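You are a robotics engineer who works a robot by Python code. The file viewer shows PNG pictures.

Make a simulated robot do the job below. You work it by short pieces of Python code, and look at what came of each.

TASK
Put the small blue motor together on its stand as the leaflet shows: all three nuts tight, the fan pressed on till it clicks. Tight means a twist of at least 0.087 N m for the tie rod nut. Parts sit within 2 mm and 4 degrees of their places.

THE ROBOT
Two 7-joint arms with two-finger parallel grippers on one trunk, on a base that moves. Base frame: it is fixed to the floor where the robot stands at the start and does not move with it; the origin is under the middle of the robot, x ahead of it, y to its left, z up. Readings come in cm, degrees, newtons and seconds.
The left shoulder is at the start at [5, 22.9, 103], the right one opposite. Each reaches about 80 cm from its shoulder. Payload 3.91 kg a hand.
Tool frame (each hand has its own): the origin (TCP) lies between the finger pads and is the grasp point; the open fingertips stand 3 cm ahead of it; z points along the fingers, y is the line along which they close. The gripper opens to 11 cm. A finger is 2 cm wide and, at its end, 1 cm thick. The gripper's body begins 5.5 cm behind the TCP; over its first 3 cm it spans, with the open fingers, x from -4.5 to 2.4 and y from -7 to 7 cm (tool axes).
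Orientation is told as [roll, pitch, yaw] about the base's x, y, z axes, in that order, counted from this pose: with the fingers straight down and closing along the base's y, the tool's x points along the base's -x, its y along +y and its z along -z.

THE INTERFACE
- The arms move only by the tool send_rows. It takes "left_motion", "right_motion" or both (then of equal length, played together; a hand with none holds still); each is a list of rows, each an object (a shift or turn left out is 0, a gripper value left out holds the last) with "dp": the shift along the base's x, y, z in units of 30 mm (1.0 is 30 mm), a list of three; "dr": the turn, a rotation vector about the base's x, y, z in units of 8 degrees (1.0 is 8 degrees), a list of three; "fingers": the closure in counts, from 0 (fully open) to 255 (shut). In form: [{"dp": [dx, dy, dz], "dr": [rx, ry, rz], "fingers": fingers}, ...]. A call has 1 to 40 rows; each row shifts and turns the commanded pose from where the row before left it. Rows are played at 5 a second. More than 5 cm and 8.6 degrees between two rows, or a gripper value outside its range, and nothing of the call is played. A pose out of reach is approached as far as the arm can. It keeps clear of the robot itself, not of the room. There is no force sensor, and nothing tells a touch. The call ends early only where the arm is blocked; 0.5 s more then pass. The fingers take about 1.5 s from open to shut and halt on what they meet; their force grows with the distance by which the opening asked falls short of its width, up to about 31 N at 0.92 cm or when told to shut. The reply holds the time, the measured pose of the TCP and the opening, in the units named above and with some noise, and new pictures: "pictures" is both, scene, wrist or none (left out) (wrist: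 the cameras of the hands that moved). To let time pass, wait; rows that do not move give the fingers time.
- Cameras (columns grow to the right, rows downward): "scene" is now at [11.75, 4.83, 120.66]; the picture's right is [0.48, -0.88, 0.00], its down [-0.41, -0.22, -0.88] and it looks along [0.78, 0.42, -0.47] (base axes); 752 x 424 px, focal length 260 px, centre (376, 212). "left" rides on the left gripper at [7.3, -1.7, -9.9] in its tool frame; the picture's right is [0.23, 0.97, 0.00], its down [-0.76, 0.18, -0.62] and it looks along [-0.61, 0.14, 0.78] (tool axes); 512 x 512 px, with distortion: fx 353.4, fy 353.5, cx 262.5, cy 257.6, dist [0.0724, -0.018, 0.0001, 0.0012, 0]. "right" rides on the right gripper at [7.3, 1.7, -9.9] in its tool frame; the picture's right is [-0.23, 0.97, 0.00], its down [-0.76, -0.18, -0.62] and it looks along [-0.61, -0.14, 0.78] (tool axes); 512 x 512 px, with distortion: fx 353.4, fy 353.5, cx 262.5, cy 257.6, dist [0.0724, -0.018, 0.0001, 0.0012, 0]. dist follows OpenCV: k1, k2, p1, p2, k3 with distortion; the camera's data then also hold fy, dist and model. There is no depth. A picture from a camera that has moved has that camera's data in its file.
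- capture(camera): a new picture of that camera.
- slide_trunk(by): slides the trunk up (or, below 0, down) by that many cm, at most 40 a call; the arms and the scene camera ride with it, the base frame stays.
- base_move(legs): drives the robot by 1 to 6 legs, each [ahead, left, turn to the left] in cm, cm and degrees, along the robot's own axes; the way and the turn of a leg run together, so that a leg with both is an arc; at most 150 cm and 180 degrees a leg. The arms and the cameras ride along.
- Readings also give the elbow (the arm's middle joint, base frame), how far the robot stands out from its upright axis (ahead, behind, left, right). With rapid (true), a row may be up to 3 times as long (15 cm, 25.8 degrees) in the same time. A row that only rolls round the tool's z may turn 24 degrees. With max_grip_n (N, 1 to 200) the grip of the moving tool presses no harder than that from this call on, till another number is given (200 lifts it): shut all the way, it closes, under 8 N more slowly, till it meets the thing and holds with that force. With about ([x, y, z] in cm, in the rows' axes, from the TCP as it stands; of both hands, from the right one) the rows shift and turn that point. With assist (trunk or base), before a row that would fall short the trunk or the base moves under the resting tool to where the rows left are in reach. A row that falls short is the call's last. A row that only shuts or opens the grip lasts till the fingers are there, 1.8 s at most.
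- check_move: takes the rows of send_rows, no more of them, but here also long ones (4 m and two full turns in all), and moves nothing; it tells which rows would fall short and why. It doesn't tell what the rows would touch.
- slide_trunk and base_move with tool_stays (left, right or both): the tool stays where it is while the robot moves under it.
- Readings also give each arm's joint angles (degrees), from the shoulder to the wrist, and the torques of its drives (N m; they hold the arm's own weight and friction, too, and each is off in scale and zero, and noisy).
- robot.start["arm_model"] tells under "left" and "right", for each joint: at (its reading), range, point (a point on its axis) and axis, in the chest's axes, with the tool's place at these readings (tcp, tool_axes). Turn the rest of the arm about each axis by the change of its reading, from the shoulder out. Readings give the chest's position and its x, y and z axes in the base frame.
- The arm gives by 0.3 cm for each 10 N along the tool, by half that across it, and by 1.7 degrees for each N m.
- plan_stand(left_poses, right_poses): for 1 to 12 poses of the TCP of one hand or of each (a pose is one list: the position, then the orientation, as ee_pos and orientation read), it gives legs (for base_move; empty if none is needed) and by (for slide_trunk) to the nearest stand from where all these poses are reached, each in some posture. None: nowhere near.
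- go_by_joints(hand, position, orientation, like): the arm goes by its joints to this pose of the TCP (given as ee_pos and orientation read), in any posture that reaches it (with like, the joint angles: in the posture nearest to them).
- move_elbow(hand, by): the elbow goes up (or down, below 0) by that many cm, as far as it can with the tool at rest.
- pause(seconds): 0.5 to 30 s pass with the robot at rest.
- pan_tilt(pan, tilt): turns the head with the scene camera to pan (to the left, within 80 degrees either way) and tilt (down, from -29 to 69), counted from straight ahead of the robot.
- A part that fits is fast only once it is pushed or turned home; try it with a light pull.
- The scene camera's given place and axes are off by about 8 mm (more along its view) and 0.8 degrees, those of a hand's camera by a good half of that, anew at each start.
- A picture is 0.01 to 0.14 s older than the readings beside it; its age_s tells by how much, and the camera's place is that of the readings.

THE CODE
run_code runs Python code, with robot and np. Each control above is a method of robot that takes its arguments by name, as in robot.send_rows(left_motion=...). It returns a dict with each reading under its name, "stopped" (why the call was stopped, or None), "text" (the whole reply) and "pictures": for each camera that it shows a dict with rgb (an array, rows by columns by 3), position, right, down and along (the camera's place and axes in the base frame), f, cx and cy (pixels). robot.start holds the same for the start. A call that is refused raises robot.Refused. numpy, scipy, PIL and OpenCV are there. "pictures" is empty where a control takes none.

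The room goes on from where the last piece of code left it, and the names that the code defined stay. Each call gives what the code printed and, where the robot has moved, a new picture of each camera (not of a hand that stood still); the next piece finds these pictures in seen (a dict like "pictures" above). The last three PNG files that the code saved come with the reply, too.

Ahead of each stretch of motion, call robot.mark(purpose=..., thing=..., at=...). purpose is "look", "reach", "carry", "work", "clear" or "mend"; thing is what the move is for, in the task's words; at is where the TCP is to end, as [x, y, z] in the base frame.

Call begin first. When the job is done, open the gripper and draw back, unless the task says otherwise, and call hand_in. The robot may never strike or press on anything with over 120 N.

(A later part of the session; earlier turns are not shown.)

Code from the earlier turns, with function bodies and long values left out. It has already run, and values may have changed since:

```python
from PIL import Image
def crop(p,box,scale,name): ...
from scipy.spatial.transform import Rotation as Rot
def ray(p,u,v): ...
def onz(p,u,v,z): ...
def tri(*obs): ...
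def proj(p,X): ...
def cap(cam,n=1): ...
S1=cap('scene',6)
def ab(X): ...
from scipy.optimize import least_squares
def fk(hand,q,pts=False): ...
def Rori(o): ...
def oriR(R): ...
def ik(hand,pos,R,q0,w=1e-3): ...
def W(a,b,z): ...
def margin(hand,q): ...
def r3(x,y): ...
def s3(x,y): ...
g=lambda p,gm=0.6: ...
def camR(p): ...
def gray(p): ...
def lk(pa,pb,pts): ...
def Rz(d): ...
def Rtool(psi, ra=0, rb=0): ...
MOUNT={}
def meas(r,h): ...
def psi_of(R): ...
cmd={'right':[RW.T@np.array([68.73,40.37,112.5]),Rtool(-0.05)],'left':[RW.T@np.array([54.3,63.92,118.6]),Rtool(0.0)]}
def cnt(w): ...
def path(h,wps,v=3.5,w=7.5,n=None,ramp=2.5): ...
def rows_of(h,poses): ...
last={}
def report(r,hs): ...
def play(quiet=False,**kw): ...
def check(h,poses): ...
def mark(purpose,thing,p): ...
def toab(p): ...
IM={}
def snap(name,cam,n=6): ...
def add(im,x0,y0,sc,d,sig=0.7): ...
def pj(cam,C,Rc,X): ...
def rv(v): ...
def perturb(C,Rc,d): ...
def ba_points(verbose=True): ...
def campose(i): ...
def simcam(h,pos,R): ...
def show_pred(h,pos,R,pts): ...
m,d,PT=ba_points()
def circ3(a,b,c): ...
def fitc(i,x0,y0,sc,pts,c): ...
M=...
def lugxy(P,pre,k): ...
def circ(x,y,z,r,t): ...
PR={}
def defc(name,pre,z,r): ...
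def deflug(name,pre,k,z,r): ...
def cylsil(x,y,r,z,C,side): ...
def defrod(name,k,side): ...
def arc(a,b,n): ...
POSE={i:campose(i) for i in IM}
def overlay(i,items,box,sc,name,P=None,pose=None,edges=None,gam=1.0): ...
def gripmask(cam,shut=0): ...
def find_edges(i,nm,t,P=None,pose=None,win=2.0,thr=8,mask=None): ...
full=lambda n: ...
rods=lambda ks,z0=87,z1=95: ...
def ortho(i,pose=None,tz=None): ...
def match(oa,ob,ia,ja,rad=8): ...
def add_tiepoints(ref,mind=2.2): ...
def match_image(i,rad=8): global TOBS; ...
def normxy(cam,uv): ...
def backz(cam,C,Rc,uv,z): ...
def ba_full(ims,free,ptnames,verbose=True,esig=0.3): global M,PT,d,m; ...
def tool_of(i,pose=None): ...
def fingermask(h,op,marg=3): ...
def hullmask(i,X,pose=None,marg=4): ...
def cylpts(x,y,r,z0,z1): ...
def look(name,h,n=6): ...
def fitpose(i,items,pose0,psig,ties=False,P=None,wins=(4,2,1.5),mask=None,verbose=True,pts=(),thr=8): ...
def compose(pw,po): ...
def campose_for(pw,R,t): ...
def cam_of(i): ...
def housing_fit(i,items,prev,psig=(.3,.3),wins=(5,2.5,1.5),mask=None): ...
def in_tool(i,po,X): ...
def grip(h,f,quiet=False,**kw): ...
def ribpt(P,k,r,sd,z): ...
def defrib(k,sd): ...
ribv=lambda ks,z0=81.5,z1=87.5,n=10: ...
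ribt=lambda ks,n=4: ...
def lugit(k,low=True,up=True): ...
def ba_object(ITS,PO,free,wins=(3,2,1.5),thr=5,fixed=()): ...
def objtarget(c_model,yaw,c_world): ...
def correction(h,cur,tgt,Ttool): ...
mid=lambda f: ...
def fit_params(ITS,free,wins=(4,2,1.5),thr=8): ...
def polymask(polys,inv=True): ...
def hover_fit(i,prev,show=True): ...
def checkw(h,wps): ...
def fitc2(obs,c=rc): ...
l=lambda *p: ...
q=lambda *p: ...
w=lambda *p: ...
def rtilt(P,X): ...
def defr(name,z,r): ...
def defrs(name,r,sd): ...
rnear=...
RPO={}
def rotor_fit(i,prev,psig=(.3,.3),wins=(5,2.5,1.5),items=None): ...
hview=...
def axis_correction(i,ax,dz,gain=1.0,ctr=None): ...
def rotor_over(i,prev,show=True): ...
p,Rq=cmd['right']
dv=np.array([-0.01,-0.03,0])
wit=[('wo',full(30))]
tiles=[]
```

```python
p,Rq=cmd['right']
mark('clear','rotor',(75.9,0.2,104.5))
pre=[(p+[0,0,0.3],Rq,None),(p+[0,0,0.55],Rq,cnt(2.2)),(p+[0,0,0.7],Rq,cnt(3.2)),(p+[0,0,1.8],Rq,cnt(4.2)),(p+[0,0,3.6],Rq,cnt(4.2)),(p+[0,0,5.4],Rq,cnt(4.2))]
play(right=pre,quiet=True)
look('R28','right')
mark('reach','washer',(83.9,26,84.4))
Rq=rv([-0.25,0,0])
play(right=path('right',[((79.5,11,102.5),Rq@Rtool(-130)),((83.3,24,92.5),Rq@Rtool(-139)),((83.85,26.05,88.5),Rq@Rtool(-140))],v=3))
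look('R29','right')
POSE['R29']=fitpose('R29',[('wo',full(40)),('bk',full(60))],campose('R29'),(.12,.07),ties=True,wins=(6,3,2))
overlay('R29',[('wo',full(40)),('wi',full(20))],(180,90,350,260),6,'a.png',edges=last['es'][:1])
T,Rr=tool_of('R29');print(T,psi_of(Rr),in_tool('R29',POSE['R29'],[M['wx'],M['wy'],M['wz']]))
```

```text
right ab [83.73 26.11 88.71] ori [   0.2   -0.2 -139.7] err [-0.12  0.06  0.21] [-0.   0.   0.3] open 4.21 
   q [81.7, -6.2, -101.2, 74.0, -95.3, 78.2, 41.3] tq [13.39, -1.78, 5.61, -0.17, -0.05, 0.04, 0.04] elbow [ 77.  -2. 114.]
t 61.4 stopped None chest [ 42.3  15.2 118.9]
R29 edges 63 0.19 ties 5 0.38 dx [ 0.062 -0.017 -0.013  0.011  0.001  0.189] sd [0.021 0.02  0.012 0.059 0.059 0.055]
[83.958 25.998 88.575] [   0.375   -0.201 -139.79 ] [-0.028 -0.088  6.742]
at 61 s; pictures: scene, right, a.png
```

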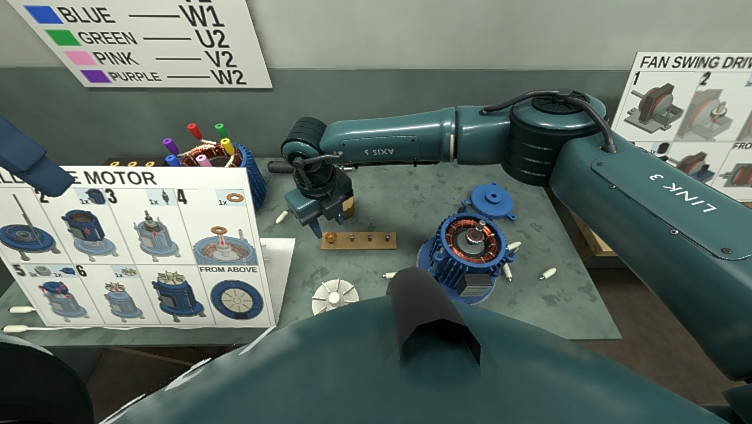

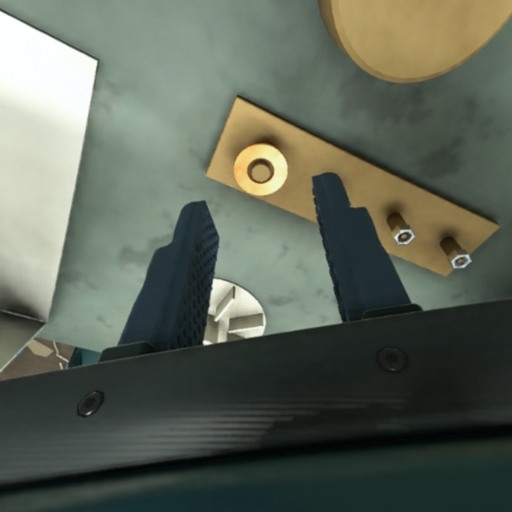

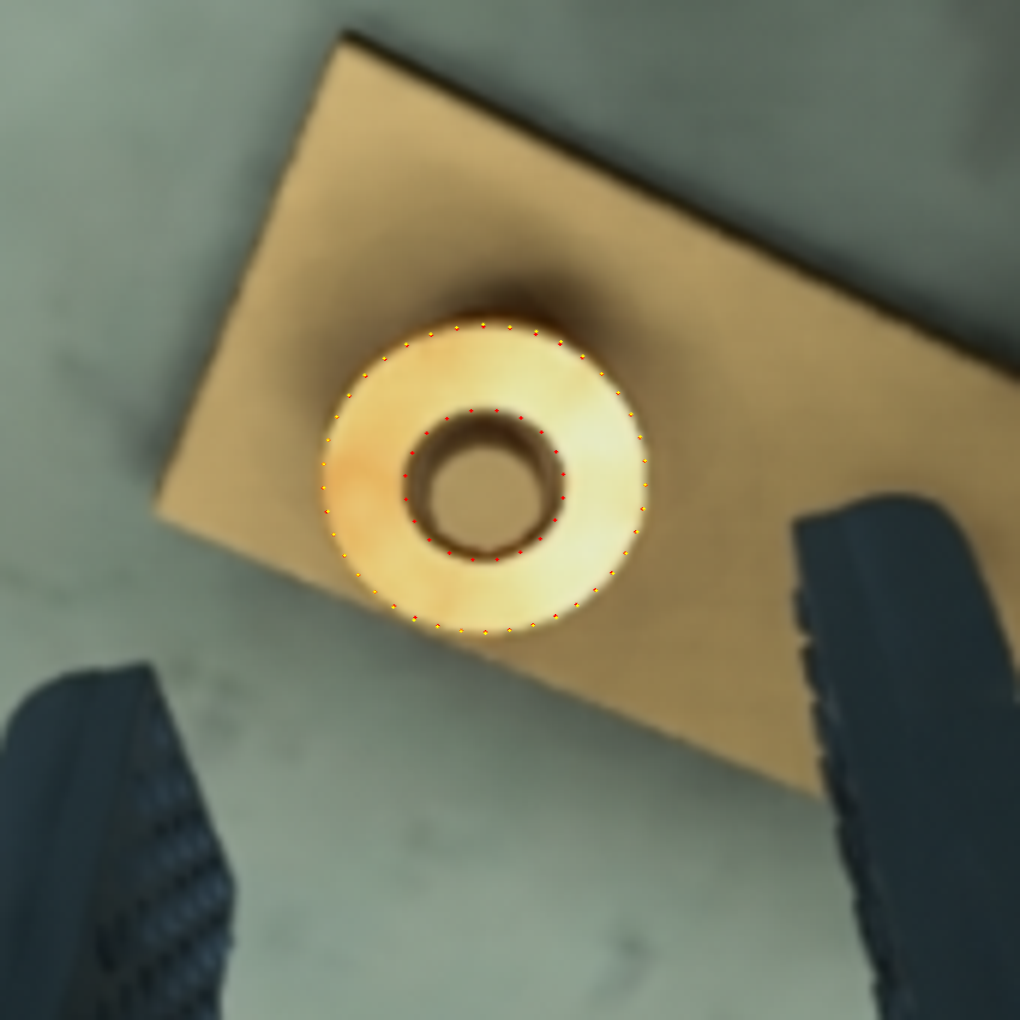

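```python
def tool_goal(i,Tgoal,psi,gain=1.0,pose=None):
    T,Rr=tool_of(i,pose);dR=Rot.from_matrix(Rtool(psi)@Rr.T).as_rotvec()*gain
    return cmd['right'][0]+np.array(Tgoal)-T,Rot.from_rotvec(dR).as_matrix()@cmd['right'][1]
GC=np.array([0,-0.06,0.0])
p1,R1=tool_goal('R29',np.array([M['wx'],M['wy'],M['wz']])-Rtool(-140)@(GC+[0,0,2.55]),-140)
print(p1-cmd['right'][0])
play(right=path('right',[(p1,R1,cnt(3.5))],v=1.4))
look('R30','right')
def ring_in_tool(i,guess,r,arcs,extra=(),psig=(.3,.3,.3,3,3),wins=(6,3,2),thr=8):
    """fit centre (tool frame) and lean of concentric circles; extra: (radius,dz,angles)"""
    h=IM[i]['cam'];pose=perturb(*MOUNT[h],m[h]);P=dict(zip('xyzuv',list(guess)+[0,0]));x0=np.array([P[k] for k in 'xyzuv'],float);x=x0.copy()
    cs=[(r,0,arcs)]+list(extra)
    for j,(rr,dz,t) in enumerate(cs): PR[f'_c{j}']=(lambda rr,dz:lambda P,t,C:circ(0,0,dz,rr,np.radians(t))@rv([P['u'],P['v'],0]).T+[P['x'],P['y'],P['z']])(rr,dz)
    for win in wins:
        P=dict(zip('xyzuv',x));es=[e for e in (find_edges(i,f'_c{j}',c[2],P=P,pose=pose,win=win,thr=thr) for j,c in enumerate(cs)) if len(e['t'])]
        def f(x):
            P=dict(zip('xyzuv',x));return np.r_[np.concatenate([((pj(h,*pose,PR[e['nm']](P,e['t'],None))-e['uv'])*e['n']).sum(1) for e in es])/0.3,(x-x0)/psig]
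        q=least_squares(f,x,loss='cauchy' if win<3 else 'soft_l1',f_scale=1.5);x=q.x
    print(i,'ring',x.round(3),'sd',np.sqrt(np.diag(np.linalg.inv(q.jac.T@q.jac))).round(3),'n',len(q.fun)-5,'mad',round(np.median(abs(q.fun))*.44,2));last['es']=es
    return x
x=ring_in_tool('R30',GC+[0,0,2.55],1.314,full(48),psig=(.3,.3,.15,.5,.5))
if np.hypot(x[0],x[1]+0.06)<0.2 and abs(x[2]-2.55)<0.2:
    grip('right',255,max_grip_n=10)
    mark('carry','washer',(75.9,0.17,99.4))
    play(right=path('right',[(cmd['right'][0]+[0,0,2.5],cmd['right'][1])],v=1.2))
    look('R31','right');x=ring_in_tool('R31',x[:3],1.314,full(48),extra=[(0.65,0,full(24))],psig=(.3,.3,.15,5,5))
    overlay('R31',[],(190,140,330,280),7,'a.png',edges=last['es'])
```

```text
[-0.029 -0.045 -4.193]
right ab [83.83 26.08 84.52] ori [  -0.4    0.2 -140.2] err [0.01 0.07 0.21] [0.3 0.  0. ] open 3.57 
   q [77.4, -6.8, -103.9, 71.0, -98.0, 74.0, 40.4] tq [14.31, -1.69, 5.39, 0.27, 0.07, 0.07, 0.08] elbow [ 77.  -2. 112.]
t 63.4 stopped None chest [ 42.3  15.2 118.9]
R30 ring [ 0.099 -0.059  2.402 -1.562 -0.865] sd [0.018 0.005 0.032 0.465 0.514] n 48 mad 0.15
right ab [83.84 26.06 84.51] ori [  -0.4    0.2 -140.2] err [0.02 0.06 0.2 ] [0.3 0.  0. ] open 2.56 
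   q [77.4, -6.8, -103.9, 71.0, -98.0, 74.0, 40.4] tq [13.95, -2.04, 5.4, 0.13, 0.08, 0.06, 0.09] elbow [ 77.  -2. 112.]
t 64.6 stopped None chest [ 42.3  15.2 118.9]
right ab [83.81 25.93 86.95] ori [  -0.4    0.2 -140.2] err [-0.01 -0.08  0.14] [0.3 0.  0. ] open 2.56 
   q [79.9, -6.0, -102.2, 73.4, -96.5, 76.2, 41.3] tq [13.5, -2.1, 5.37, -0.48, 0.04, 0.02, 0.02] elbow [ 77.  -3. 113.]
t 65.9 stopped None chest [ 42.3  15.2 118.9]
R31 ring [ 0.133  0.007  2.312 -1.419  0.532] sd [0.058 0.013 0.1   0.685 0.932] n 51 mad 0.3
at 66 s; pictures: scene, right, a.png
```

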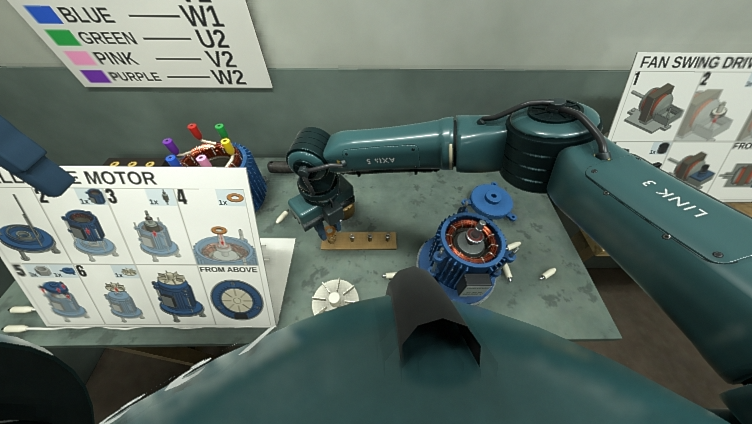

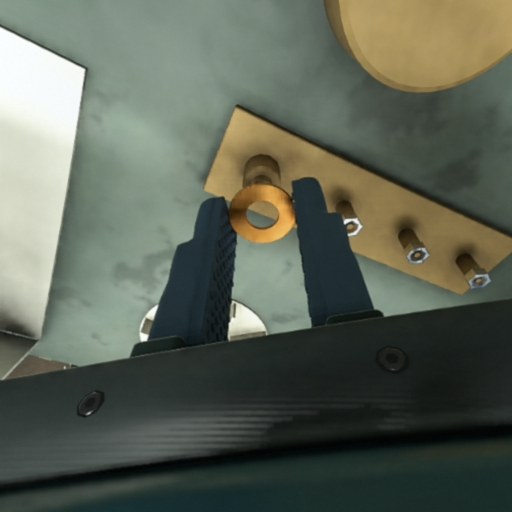

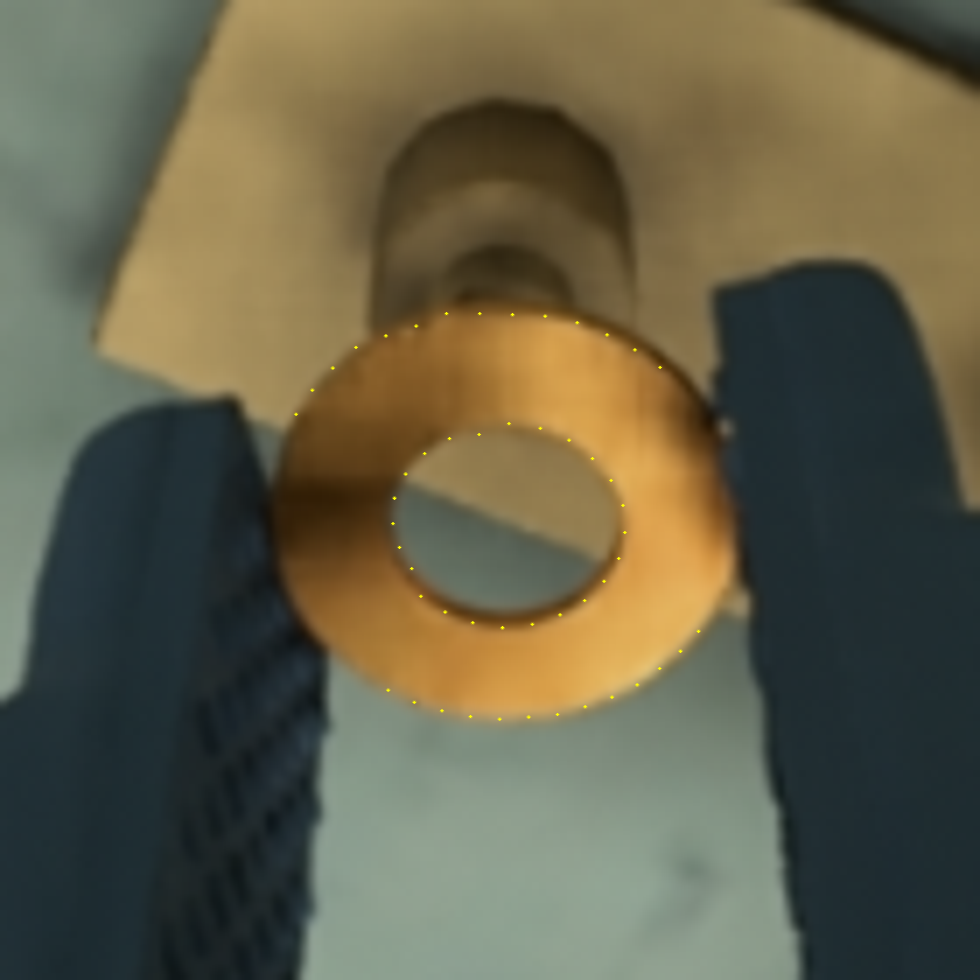

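```python
POSE['R30']=fitpose('R30',[('wo',full(40)),('bk',full(60))],campose('R30'),(.12,.07),ties=True,wins=(6,3,2))
print('washer in tool by world fit',in_tool('R30',POSE['R30'],[M['wx'],M['wy'],M['wz']]))
WT=np.r_[ring_in_tool('R31',[0.0,0,2.52],1.33,full(48),psig=(.3,.3,.005,2,2))[:3]]
# rotor model moved to its seat
for k in 'rzt rzb rrz rbz rtz'.split(): M[k]+=99.8-98.394
M.update(rx=M['hx'],ry=M['hy'],rtx=0,rty=0)
def rtilt(P,X): return X+np.outer(X[:,2]-92,[np.radians(P['rtx']),np.radians(P['rty']),0])-np.outer(np.radians(P['rtx'])*(X[:,0]-P['rx'])+np.radians(P['rty'])*(X[:,1]-P['ry']),[0,0,1])
def loc_housing(i,extra=None,items=None):
    mk=IM[i]['mask'] if extra is None else IM[i]['mask']|extra
    POSE[i]=fitpose(i,items or hview,campose(i),(.2,.1),wins=(8,5,3,2,1.5),mask=mk)
loc_housing('R28')
rtop=[('rr',arc(-100,100,40)),('rro',arc(-110,110,30)),('rri',arc(-90,90,16)),('rtip',full(20))]
Es=fit_params({'R28':rtop},['rx','ry','rtx','rty'],wins=(3,2,1.5))
tip=rtilt(M,np.array([[M['rx'],M['ry'],M['rtz']]]))[0];print('tip',tip)
Rq=cmd['right'][1]
goal=tip+[0,0,1.15]-Rtool(-140)@WT+[-0.08,0.08,-0.1]
play(right=path('right',[((83,22.5,96),Rq),((79.5,11,103.5),Rq),(goal+[0.5,1.5,0.8],Rq),(goal,Rq)],v=3))
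look('R32','right')
crop(IM['R32'],(110,0,420,300),4,'a.png')
```

```text
R30 edges 58 0.28 ties 3 0.92 dx [ 0.098 -0.04  -0.037  0.002  0.051  0.015] sd [0.018 0.015 0.01  0.06  0.07  0.05 ]
washer in tool by world fit [ 0.005 -0.072  2.528]
R31 ring [ 0.021 -0.044  2.52  -2.39  -0.392] sd [0.004 0.005 0.005 0.535 0.287] n 28 mad 0.11
R28 edges 346 0.23 ties 0  dx [-0.041 -0.108  0.086 -0.049  0.076 -0.105] sd [0.019 0.014 0.008 0.042 0.05  0.024]
n 110 mad 0.28522829931697813 rx=75.919±0.007, ry=0.158±0.009, rtx=-0.500±0.100, rty=-0.211±0.109
tip [75.851  0.129 99.8  ]
right ab [ 75.77   0.17 103.57] ori [  -0.4    0.3 -140.2] err [-0.02  0.01  0.2 ] [ 0.3 -0.1  0. ] open 2.56 
   q [97.6, 47.7, -90.9, 129.4, -83.0, 89.9, 41.7] tq [10.38, -0.61, 4.95, -1.04, 0.08, 0.2, -0.02] elbow [ 70. -30. 122.]
t 69.2 stopped None chest [ 42.4  15.  119.2]
at 69 s; pictures: scene, right, a.png
```

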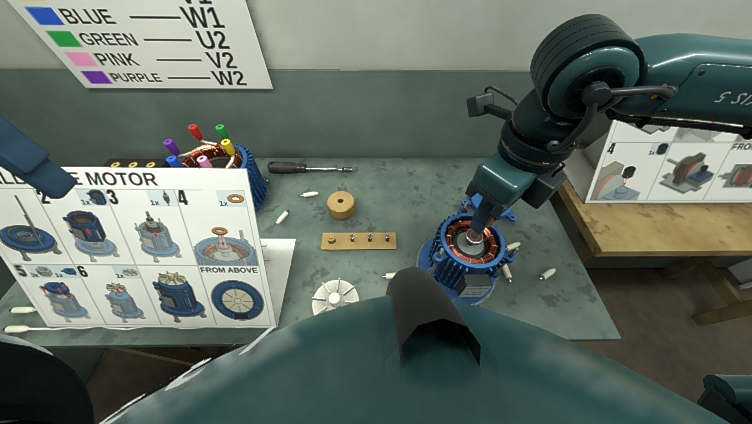

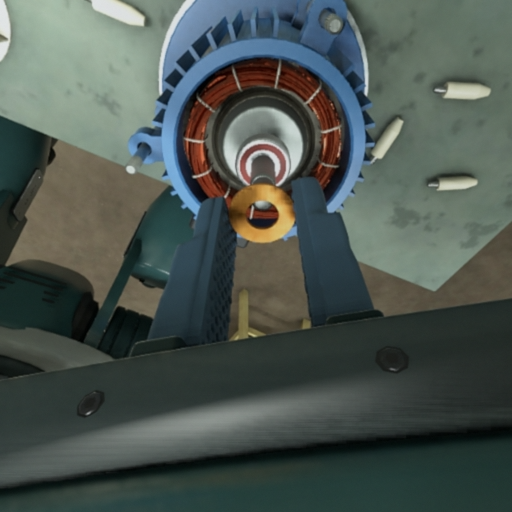

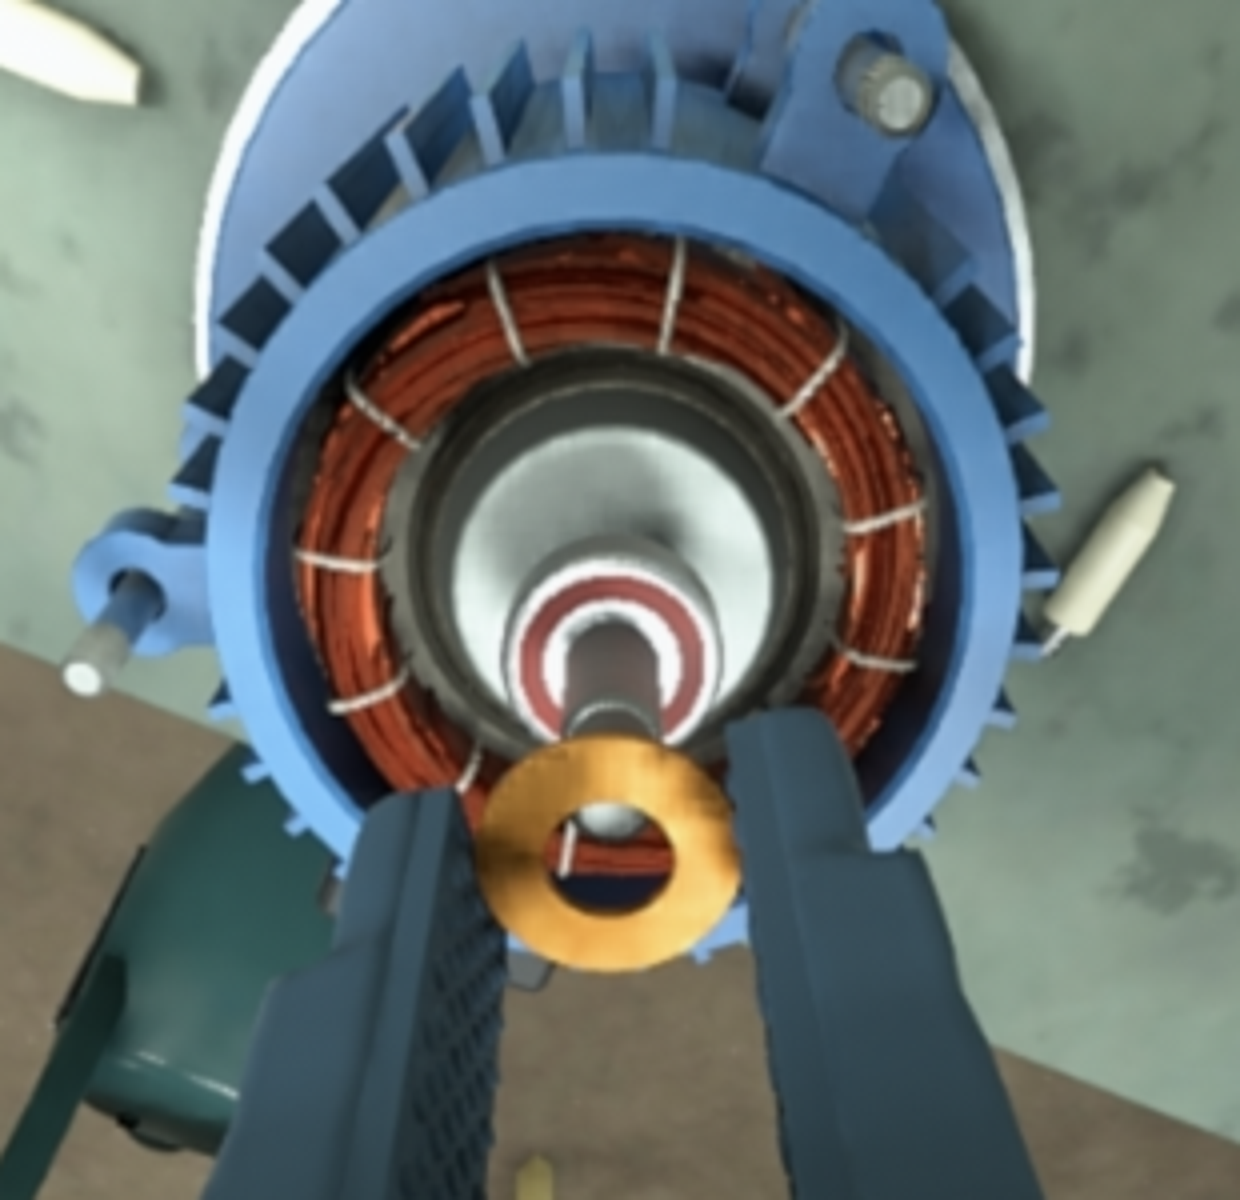

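```python
hview=[('hro',arc(-85,160,100)),('hri',arc(-70,150,80)),('hUL',arc(-100,40,12)),('edge',np.linspace(-25,25,50))]+ribt([2,3,4,5,6,7,8,9,10,-2,-3,-4,-5,-6])
def washer_over(i):
    loc_housing(i);T,Rr=tool_of(i);w=T+Rr@WT
    ax=rtilt(M,np.array([[M['rx'],M['ry'],w[2]]]))[0];print('washer top',w,'off axis',w-ax,'lean',psi_of(Rr));return w,ax
w,ax=washer_over('R32')
Es=fit_params({'R28':rtop,'R32':[('rr',arc(-100,100,40)),('rro',arc(-110,110,30)),('rri',arc(-90,90,16)),('rtip',arc(140,220,8))]},['rx','ry','rtx','rty'],wins=(2,1.5))
w,ax=washer_over('R32')
tgt=rtilt(M,np.array([[M['rx'],M['ry'],98.75]]))[0];dv=tgt-w;print(dv)
p,Rq=cmd['right']
play(right=[(p+dv*[1,1,f],Rq,None) for f in (0.08,0.25,0.5,0.75,0.92,1)])
look('R33','right');w,ax=washer_over('R33')
print(ring_in_tool('R33',WT,1.33,full(48),psig=(.3,.3,.005,2,2)))
crop(IM['R33'],(200,140,330,270),7,'a.png')
```

```text
R32 edges 321 0.27 ties 0  dx [ 0.005 -0.089 -0.164 -0.021  0.167 -0.053] sd [0.022 0.013 0.007 0.039 0.061 0.027]
washer top [ 75.891   0.2   100.947] off axis [0.05  0.075 0.   ] lean [  -0.351    0.308 -140.186]
n 203 mad 0.23962332299035152 rx=75.927±0.006, ry=0.165±0.007, rtx=-0.639±0.086, rty=-0.325±0.094
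R32 edges 321 0.27 ties 0  dx [ 0.005 -0.089 -0.164 -0.021  0.167 -0.053] sd [0.022 0.013 0.007 0.039 0.061 0.027]
washer top [ 75.891   0.2   100.947] off axis [0.064 0.086 0.   ] lean [  -0.351    0.308 -140.186]
[-0.039 -0.074 -2.197]
right ab [ 75.73  -0.08 101.32] ori [  -0.4    0.2 -140.2] err [-0.01 -0.17  0.15] [0.3 0.  0. ] open 2.56 
   q [94.8, 47.9, -92.8, 129.8, -86.8, 88.1, 41.9] tq [11.07, -1.05, 5.27, -0.7, 0.05, 0.14, 0.09] elbow [ 69. -29. 121.]
t 70.8 stopped None chest [ 42.4  15.  119.2]
R33 edges 320 0.29 ties 0  dx [ 0.059 -0.056  0.045 -0.002  0.124  0.025] sd [0.017 0.01  0.006 0.034 0.053 0.023]
washer top [75.85   0.082 98.669] off axis [-0.003 -0.045  0.   ] lean [  -0.393    0.18  -140.247]
R33 ring [ 0.017 -0.038  2.52  -2.019 -1.246] sd [0.005 0.006 0.005 0.606 0.309] n 28 mad 0.12
[ 0.017 -0.038  2.52  -2.019 -1.246]
at 71 s; pictures: scene, right, a.png
```

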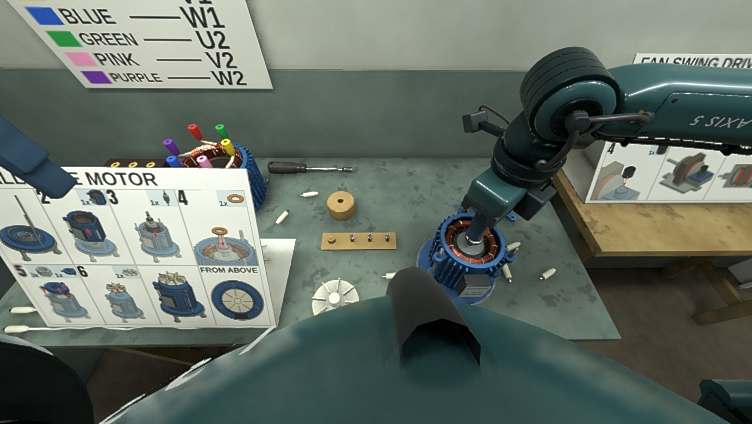

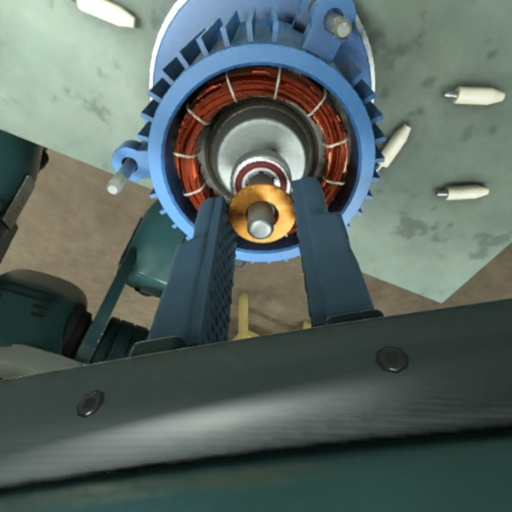

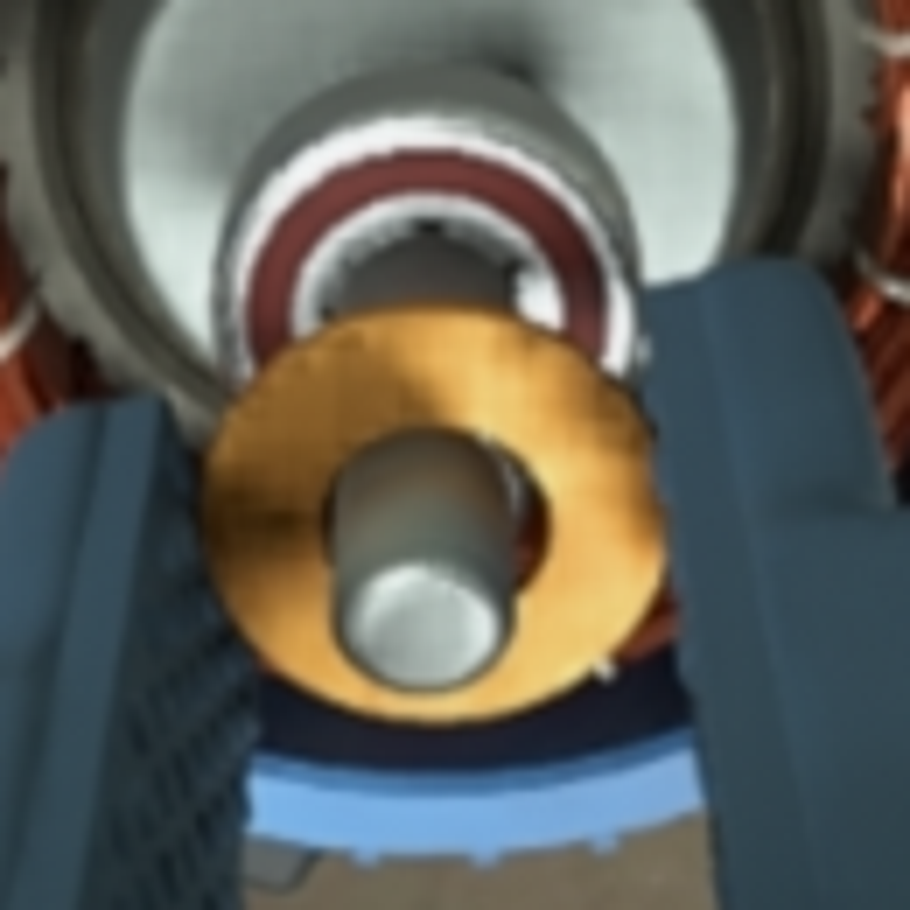

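```python
p,Rq=cmd['right'];dv=np.array([-0.025,0.07,0])
play(right=[(p+dv+[0,0,-z],Rq,None) for z in (0.02,0.15,0.4,0.7)],quiet=True)
look('R34','right');w,ax=washer_over('R34')
x=ring_in_tool('R34',WT,1.33,full(48),psig=(.3,.3,.05,4,4))
if np.linalg.norm(x[:3]-WT)<0.1 and abs(x[4])<4:
    p,Rq=cmd['right'];dv=np.r_[(ax-w)[:2]*0.6,96.80-w[2]]
    play(right=[(p+dv*[1,1,f],Rq,None) for f in (0.25,0.6,0.88,1)])
    look('R35','right');w,ax=washer_over('R35');x=ring_in_tool('R35',WT,1.33,full(48),psig=(.3,.3,.05,4,4))
    crop(IM['R35'],(200,140,330,290),7,'a.png')
else: crop(IM['R34'],(200,140,330,290),7,'a.png')
```

```text
R34 edges 316 0.27 ties 0  dx [ 0.048 -0.043 -0.106 -0.028  0.113  0.097] sd [0.016 0.01  0.006 0.035 0.051 0.023]
washer top [75.866  0.177 98.088] off axis [0.007 0.047 0.   ] lean [  -0.31     0.225 -140.188]
R34 ring [  0.005  -0.162   2.506   5.816 -12.872] sd [0.03  0.012 0.051 2.166 1.298] n 24 mad 0.67
at 72 s; pictures: scene, right, a.png
```

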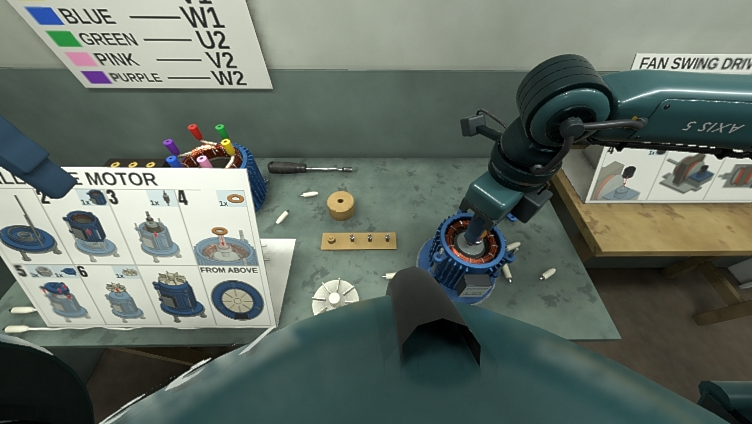

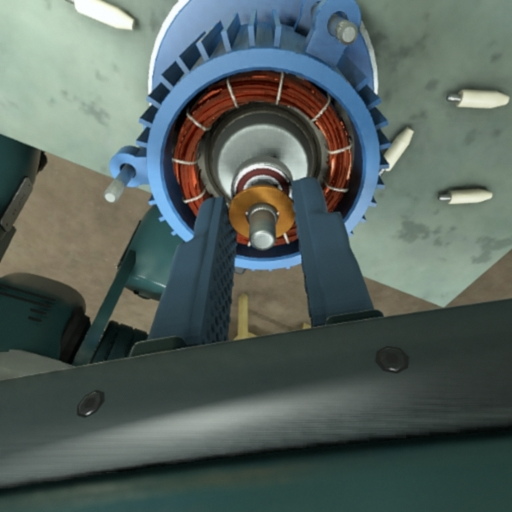

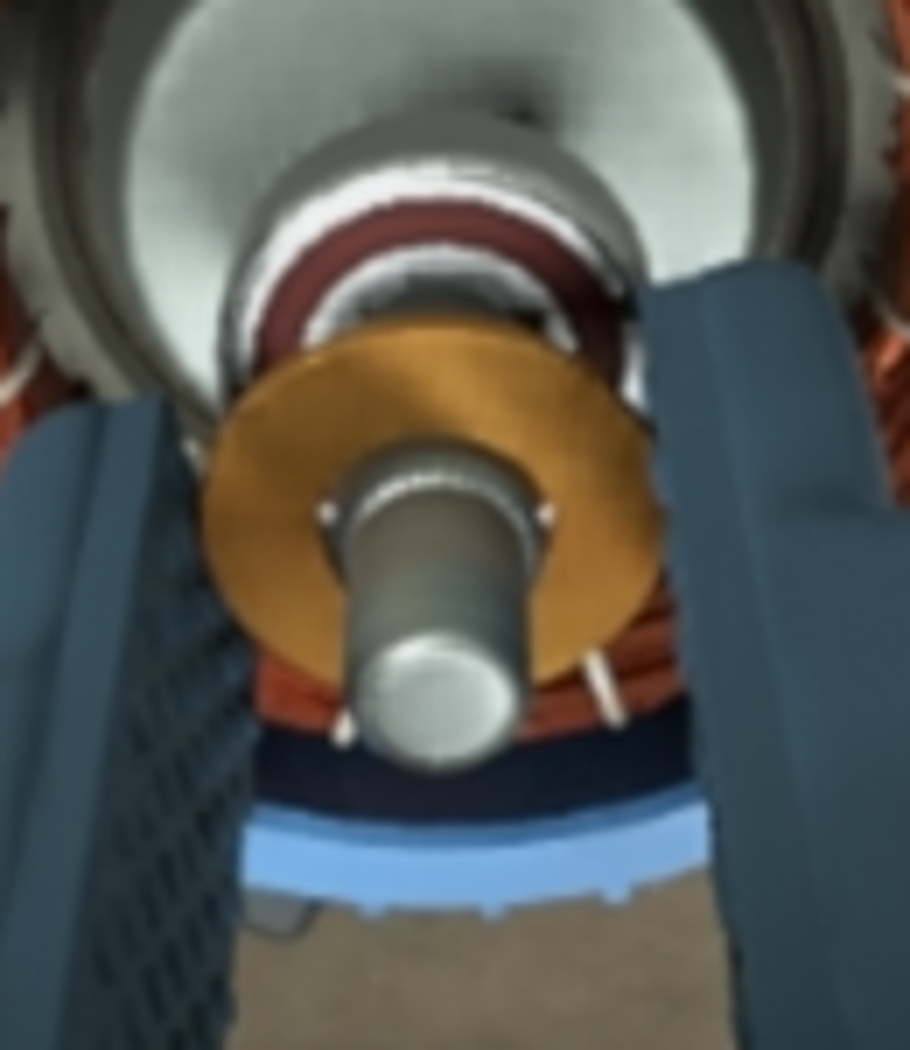

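```python
p,Rq=cmd['right'];dv=np.r_[0.02,-0.01,96.80-w[2]]
play(right=[(p+dv*[1,1,f],Rq,None) for f in (0.2,0.45,0.7,0.9,1)])
look('R35','right');w,ax=washer_over('R35')
crop(IM['R35'],(200,140,330,310),6,'a.png')
```

```text
right ab [75.72  0.12 99.6 ] ori [  -0.4    0.3 -140.3] err [-0.02 -0.03  0.42] [ 0.3 -0.1 -0.1] open 2.55 
   q [92.7, 47.7, -94.2, 129.8, -90.0, 86.7, 42.1] tq [8.47, -1.25, 3.23, -0.27, -0.01, -0.13, 0.1] elbow [ 70. -29. 120.]
t 72.8 stopped None chest [ 42.3  15.  119.2]
R35 edges 305 0.29 ties 0  dx [ 0.013 -0.091 -0.038 -0.043  0.1   -0.034] sd [0.014 0.009 0.005 0.034 0.047 0.022]
washer top [75.872  0.171 96.998] off axis [0.001 0.035 0.   ] lean [  -0.207    0.259 -140.183]
at 73 s; pictures: scene, right, a.png
```

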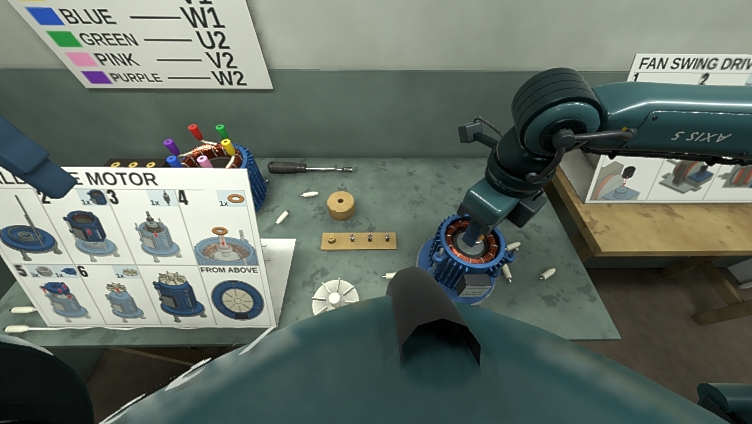

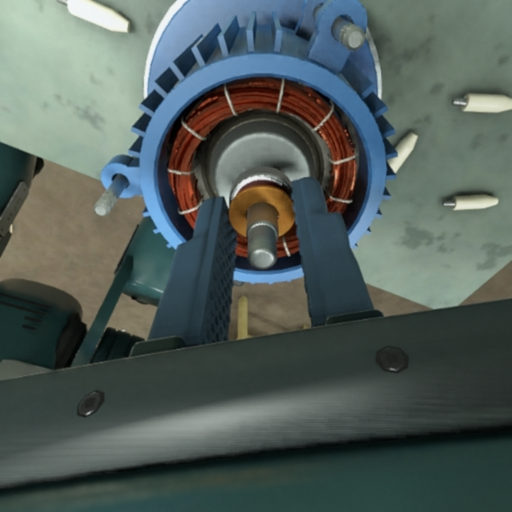

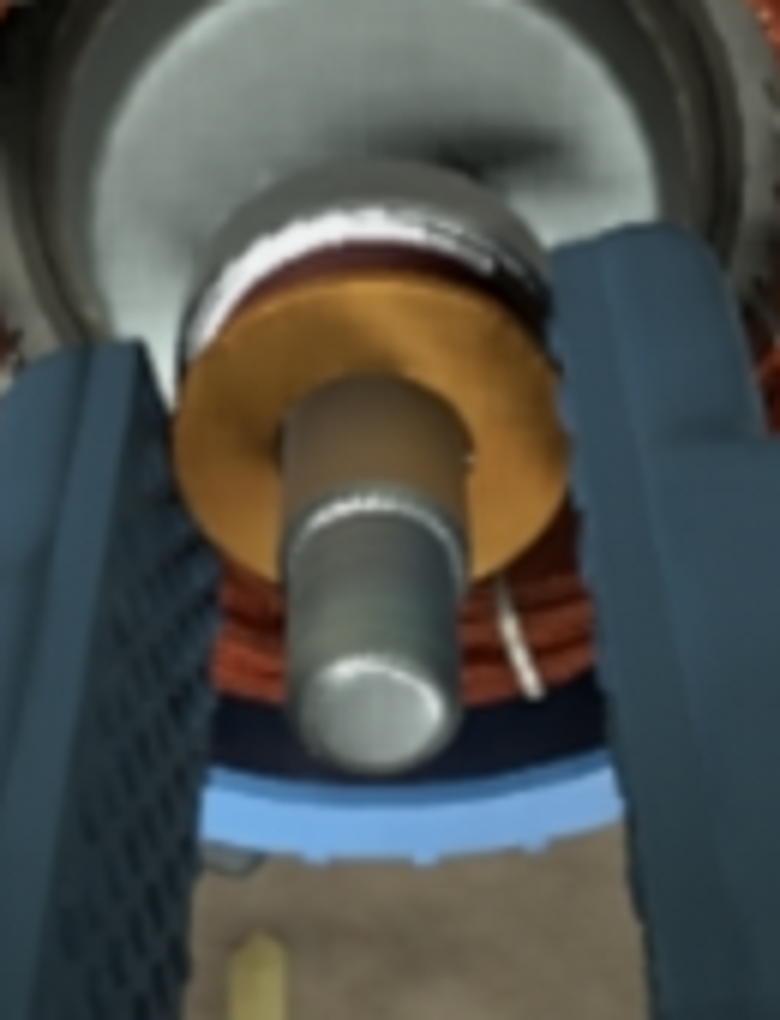

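```python
p,Rq=cmd['right']
mark('clear','washer',(75.9,0.2,104.5))
play(right=[(p+[0,0,0.25],Rq,None),(p+[0,0,0.25],Rq,cnt(3.6)),(p+[0,0,0.4],Rq,cnt(4.2)),(p+[0,0,1.6],Rq,cnt(5)),(p+[0,0,3.6],Rq,cnt(5.6)),(p+[0,0,5.2],Rq,cnt(5.6))],max_grip_n=200)
look('R36','right');loc_housing('R36')
M.update(wx=M['rx'],wy=M['ry'],wz=96.4)
Es=fit_params({'R36':[('wo',arc(-80,150,40))]},['wx','wy','wz'],wins=(4,2,1.5))
overlay('R36',[('wo',full(40))],(200,90,330,220),7,'a.png',edges=Es['R36'])
```

```text
right ab [ 75.71   0.28 104.37] ori [  -0.4    0.1 -140.2] err [-0.03  0.13 -0.01] [0.2 0.1 0. ] open 5.6 
   q [99.1, 47.3, -90.6, 129.1, -81.0, 90.6, 41.8] tq [10.23, -1.04, 5.16, -1.3, 0.06, 0.06, -0.01] elbow [ 69. -29. 123.]
t 75.2 stopped None chest [ 42.4  15.1 119. ]
R36 edges 323 0.26 ties 0  dx [-0.021 -0.078 -0.058 -0.128  0.075 -0.037] sd [0.023 0.014 0.008 0.041 0.062 0.029]
n 43 mad 0.17976880912018497 wx=75.955±0.018, wy=0.232±0.011, wz=96.634±0.060
at 75 s; pictures: scene, right, a.png
```

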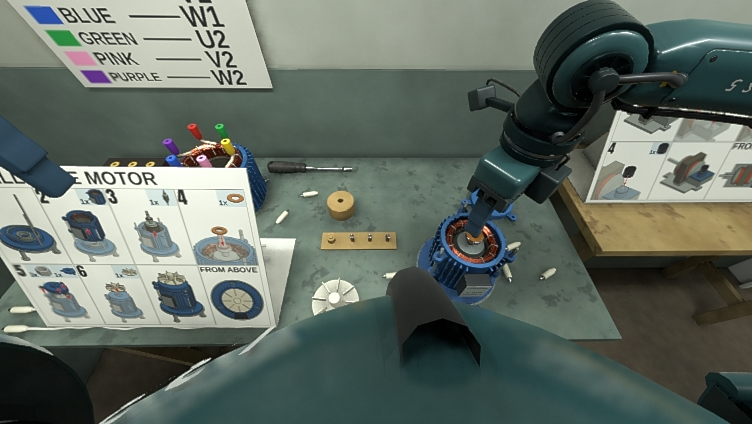

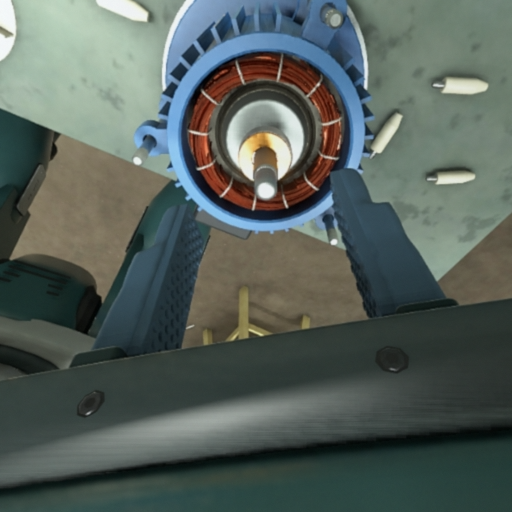

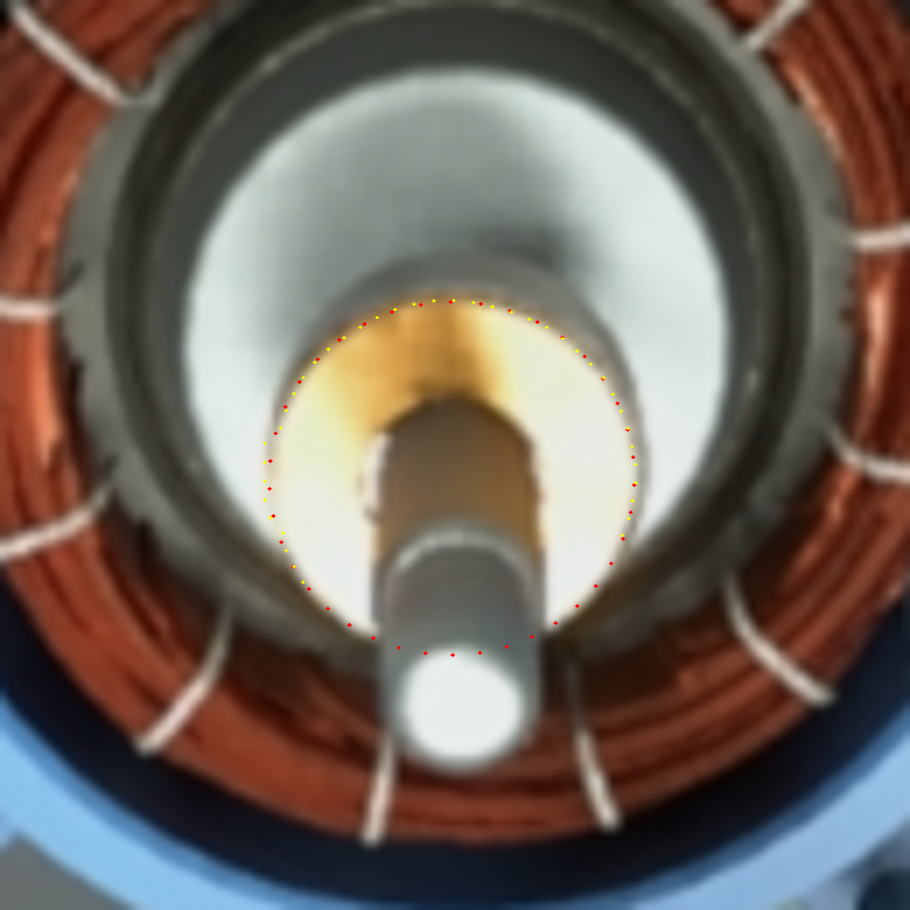

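```python
mark('reach','end cap',(M['cx'],M['cy'],85.1))
psiC=-121.5-(M['sa']-M['ca']);Rq=rv([-0.25,0,0])
play(right=path('right',[((85,-6,102.5),Rq@Rtool(-143)),((94,-12,94),Rq@Rtool(psiC)),((M['cx']-0.05,M['cy']+0.05,90),Rq@Rtool(psiC),cnt(5.6))],v=3))
look('R37','right')
POSE['R37']=fitpose('R37',[],campose('R37'),(.12,.07),ties=True,wins=(2,2))
M.update(cbr=1.95,ctz=81.8,ctr=5.05)
cit=[('ch',full(24)),('cb',full(40)),('ct',full(80))]+[('cu'+k,full(16)) for k in 'BLR']+[('cU'+k,arc(-90,90,12)) for k in 'BLR']
overlay('R37',cit,(100,0,440,300),3.6,'a.png')
```

```text
right ab [ 95.37 -12.96  90.12] ori [   0.1    0.1 -145.4] err [0.01 0.03 0.12] [ 0.2 -0.1  0.4] open 5.6 
   q [83.0, 44.9, -97.5, 80.0, -92.9, 76.9, 1.1] tq [14.42, 0.7, 5.82, 0.07, -0.04, 0.12, 0.03] elbow [ 70. -28. 116.]
t 78.3 stopped None chest [ 42.4  15.1 119. ]
R37 edges 0  ties 11 0.12 dx [ 0.025 -0.028 -0.048  0.004 -0.005  0.028] sd [0.03  0.027 0.017 0.063 0.063 0.042]
at 78 s; pictures: scene, right, a.png
```

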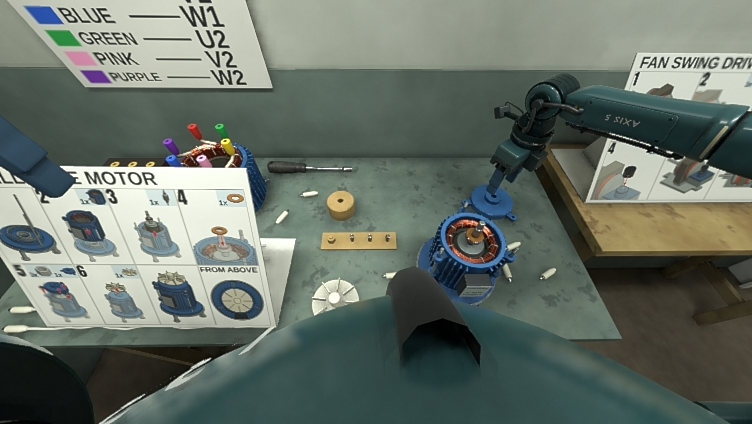

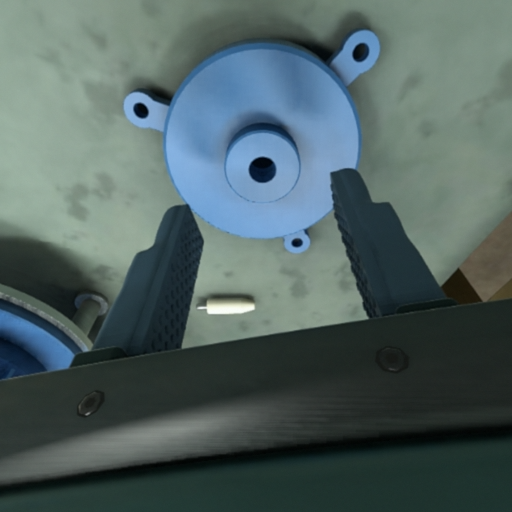

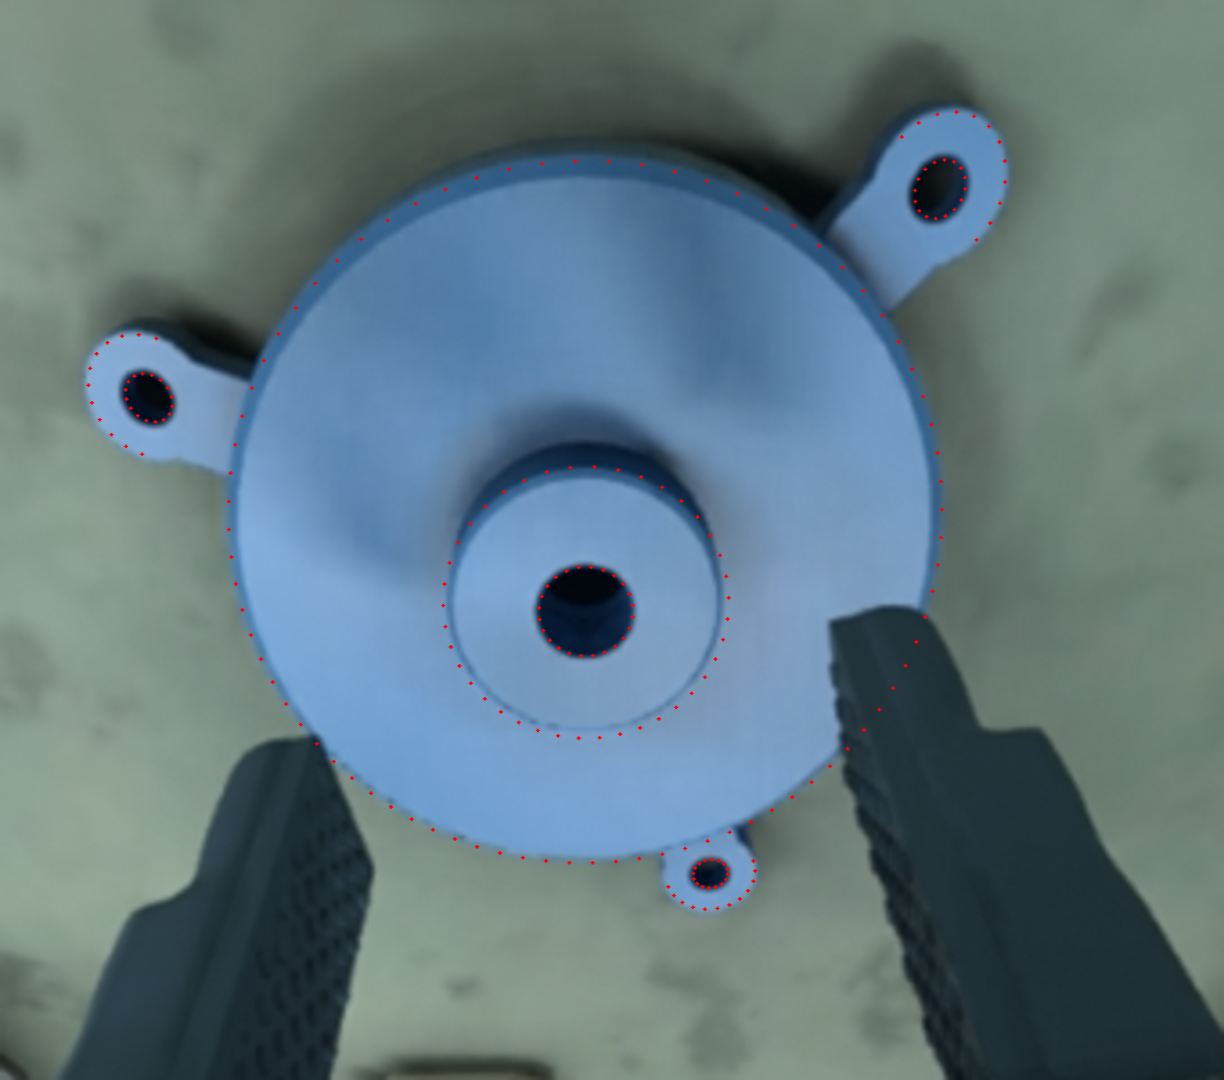

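```python
M.update(ctr=4.92,ctz=81.9,cbr=1.81,clh=0.35,clr=0.84,chr=0.68)
cit=[('ch',full(24)),('cb',arc(-60,130,30)),('ct',arc(-50,120,50))]+[('cu'+k,full(16)) for k in 'BLR']+[('cU'+k,arc(-90,90,12)) for k in 'BLR']
Es=fit_params({'R37':cit,'R6':[('ch',full(12)),('ct',arc(20,160,30))]+[('cu'+k,full(10)) for k in 'BLR'],'R5':[('ch',full(12)),('ct',arc(70,210,30))]+[('cu'+k,full(10)) for k in 'BLR']},'cx cy ca clz cbz ctz ctr cbr clh clr chr'.split(),wins=(2.5,1.5))
cm=np.array([M['cx'],M['cy'],M['cbz']]);psiC=-121.5-(M['sa']-M['ca'])
p1,R1=tool_goal('R37',np.array([M['cx'],M['cy'],M['ctz']+0.35])-Rtool(psiC)@(GC+[0,0,3.0]),psiC)
print(p1-cmd['right'][0])
play(right=path('right',[(p1,R1,cnt(5.0))],v=1.5))
look('R38','right')
CPO={}
def cap_fit(i,prev,psig=(.2,.3),wins=(6,3,2,1.5)):
    CPO[i]=fitpose(i,cit,prev,psig,wins=wins,thr=6);print('boss top in tool',in_tool(i,CPO[i],cm),psi_of(tool_of(i,CPO[i])[1]))
cap_fit('R38',campose('R38'))
overlay('R38',cit,(60,0,460,330),3,'a.png',pose=CPO['R38'],edges=last['es'])
```

```text
n 331 mad 0.16805844878110873 cx=95.405±0.003, cy=-13.029±0.002, ca=-23.227±0.023, clz=80.841±0.008, cbz=83.045±0.010, ctz=81.852±0.009, ctr=4.896±0.003, cbr=1.801±0.003, clh=0.355±0.003, clr=0.832±0.003, chr=0.667±0.003
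[-0.015 -0.087 -4.747]
right ab [ 95.29 -12.98  85.27] ori [   0.2    0.  -145.8] err [-0.05  0.1   0.02] [ 0.  -0.2  0.2] open 5.09 
   q [78.1, 42.9, -98.4, 76.2, -94.9, 72.0, 0.5] tq [15.21, 0.98, 5.42, -0.11, 0.12, 0.16, 0.06] elbow [ 71. -27. 114.]
t 80.0 stopped None chest [ 42.4  15.1 119. ]
R38 edges 180 0.19 ties 0  dx [ 0.033  0.043  0.068  0.041 -0.032  0.07 ] sd [0.014 0.011 0.004 0.041 0.051 0.026]
boss top in tool [ 0.005 -0.006  2.147] [   0.177   -0.03  -145.921]
at 80 s; pictures: scene, right, a.png
```

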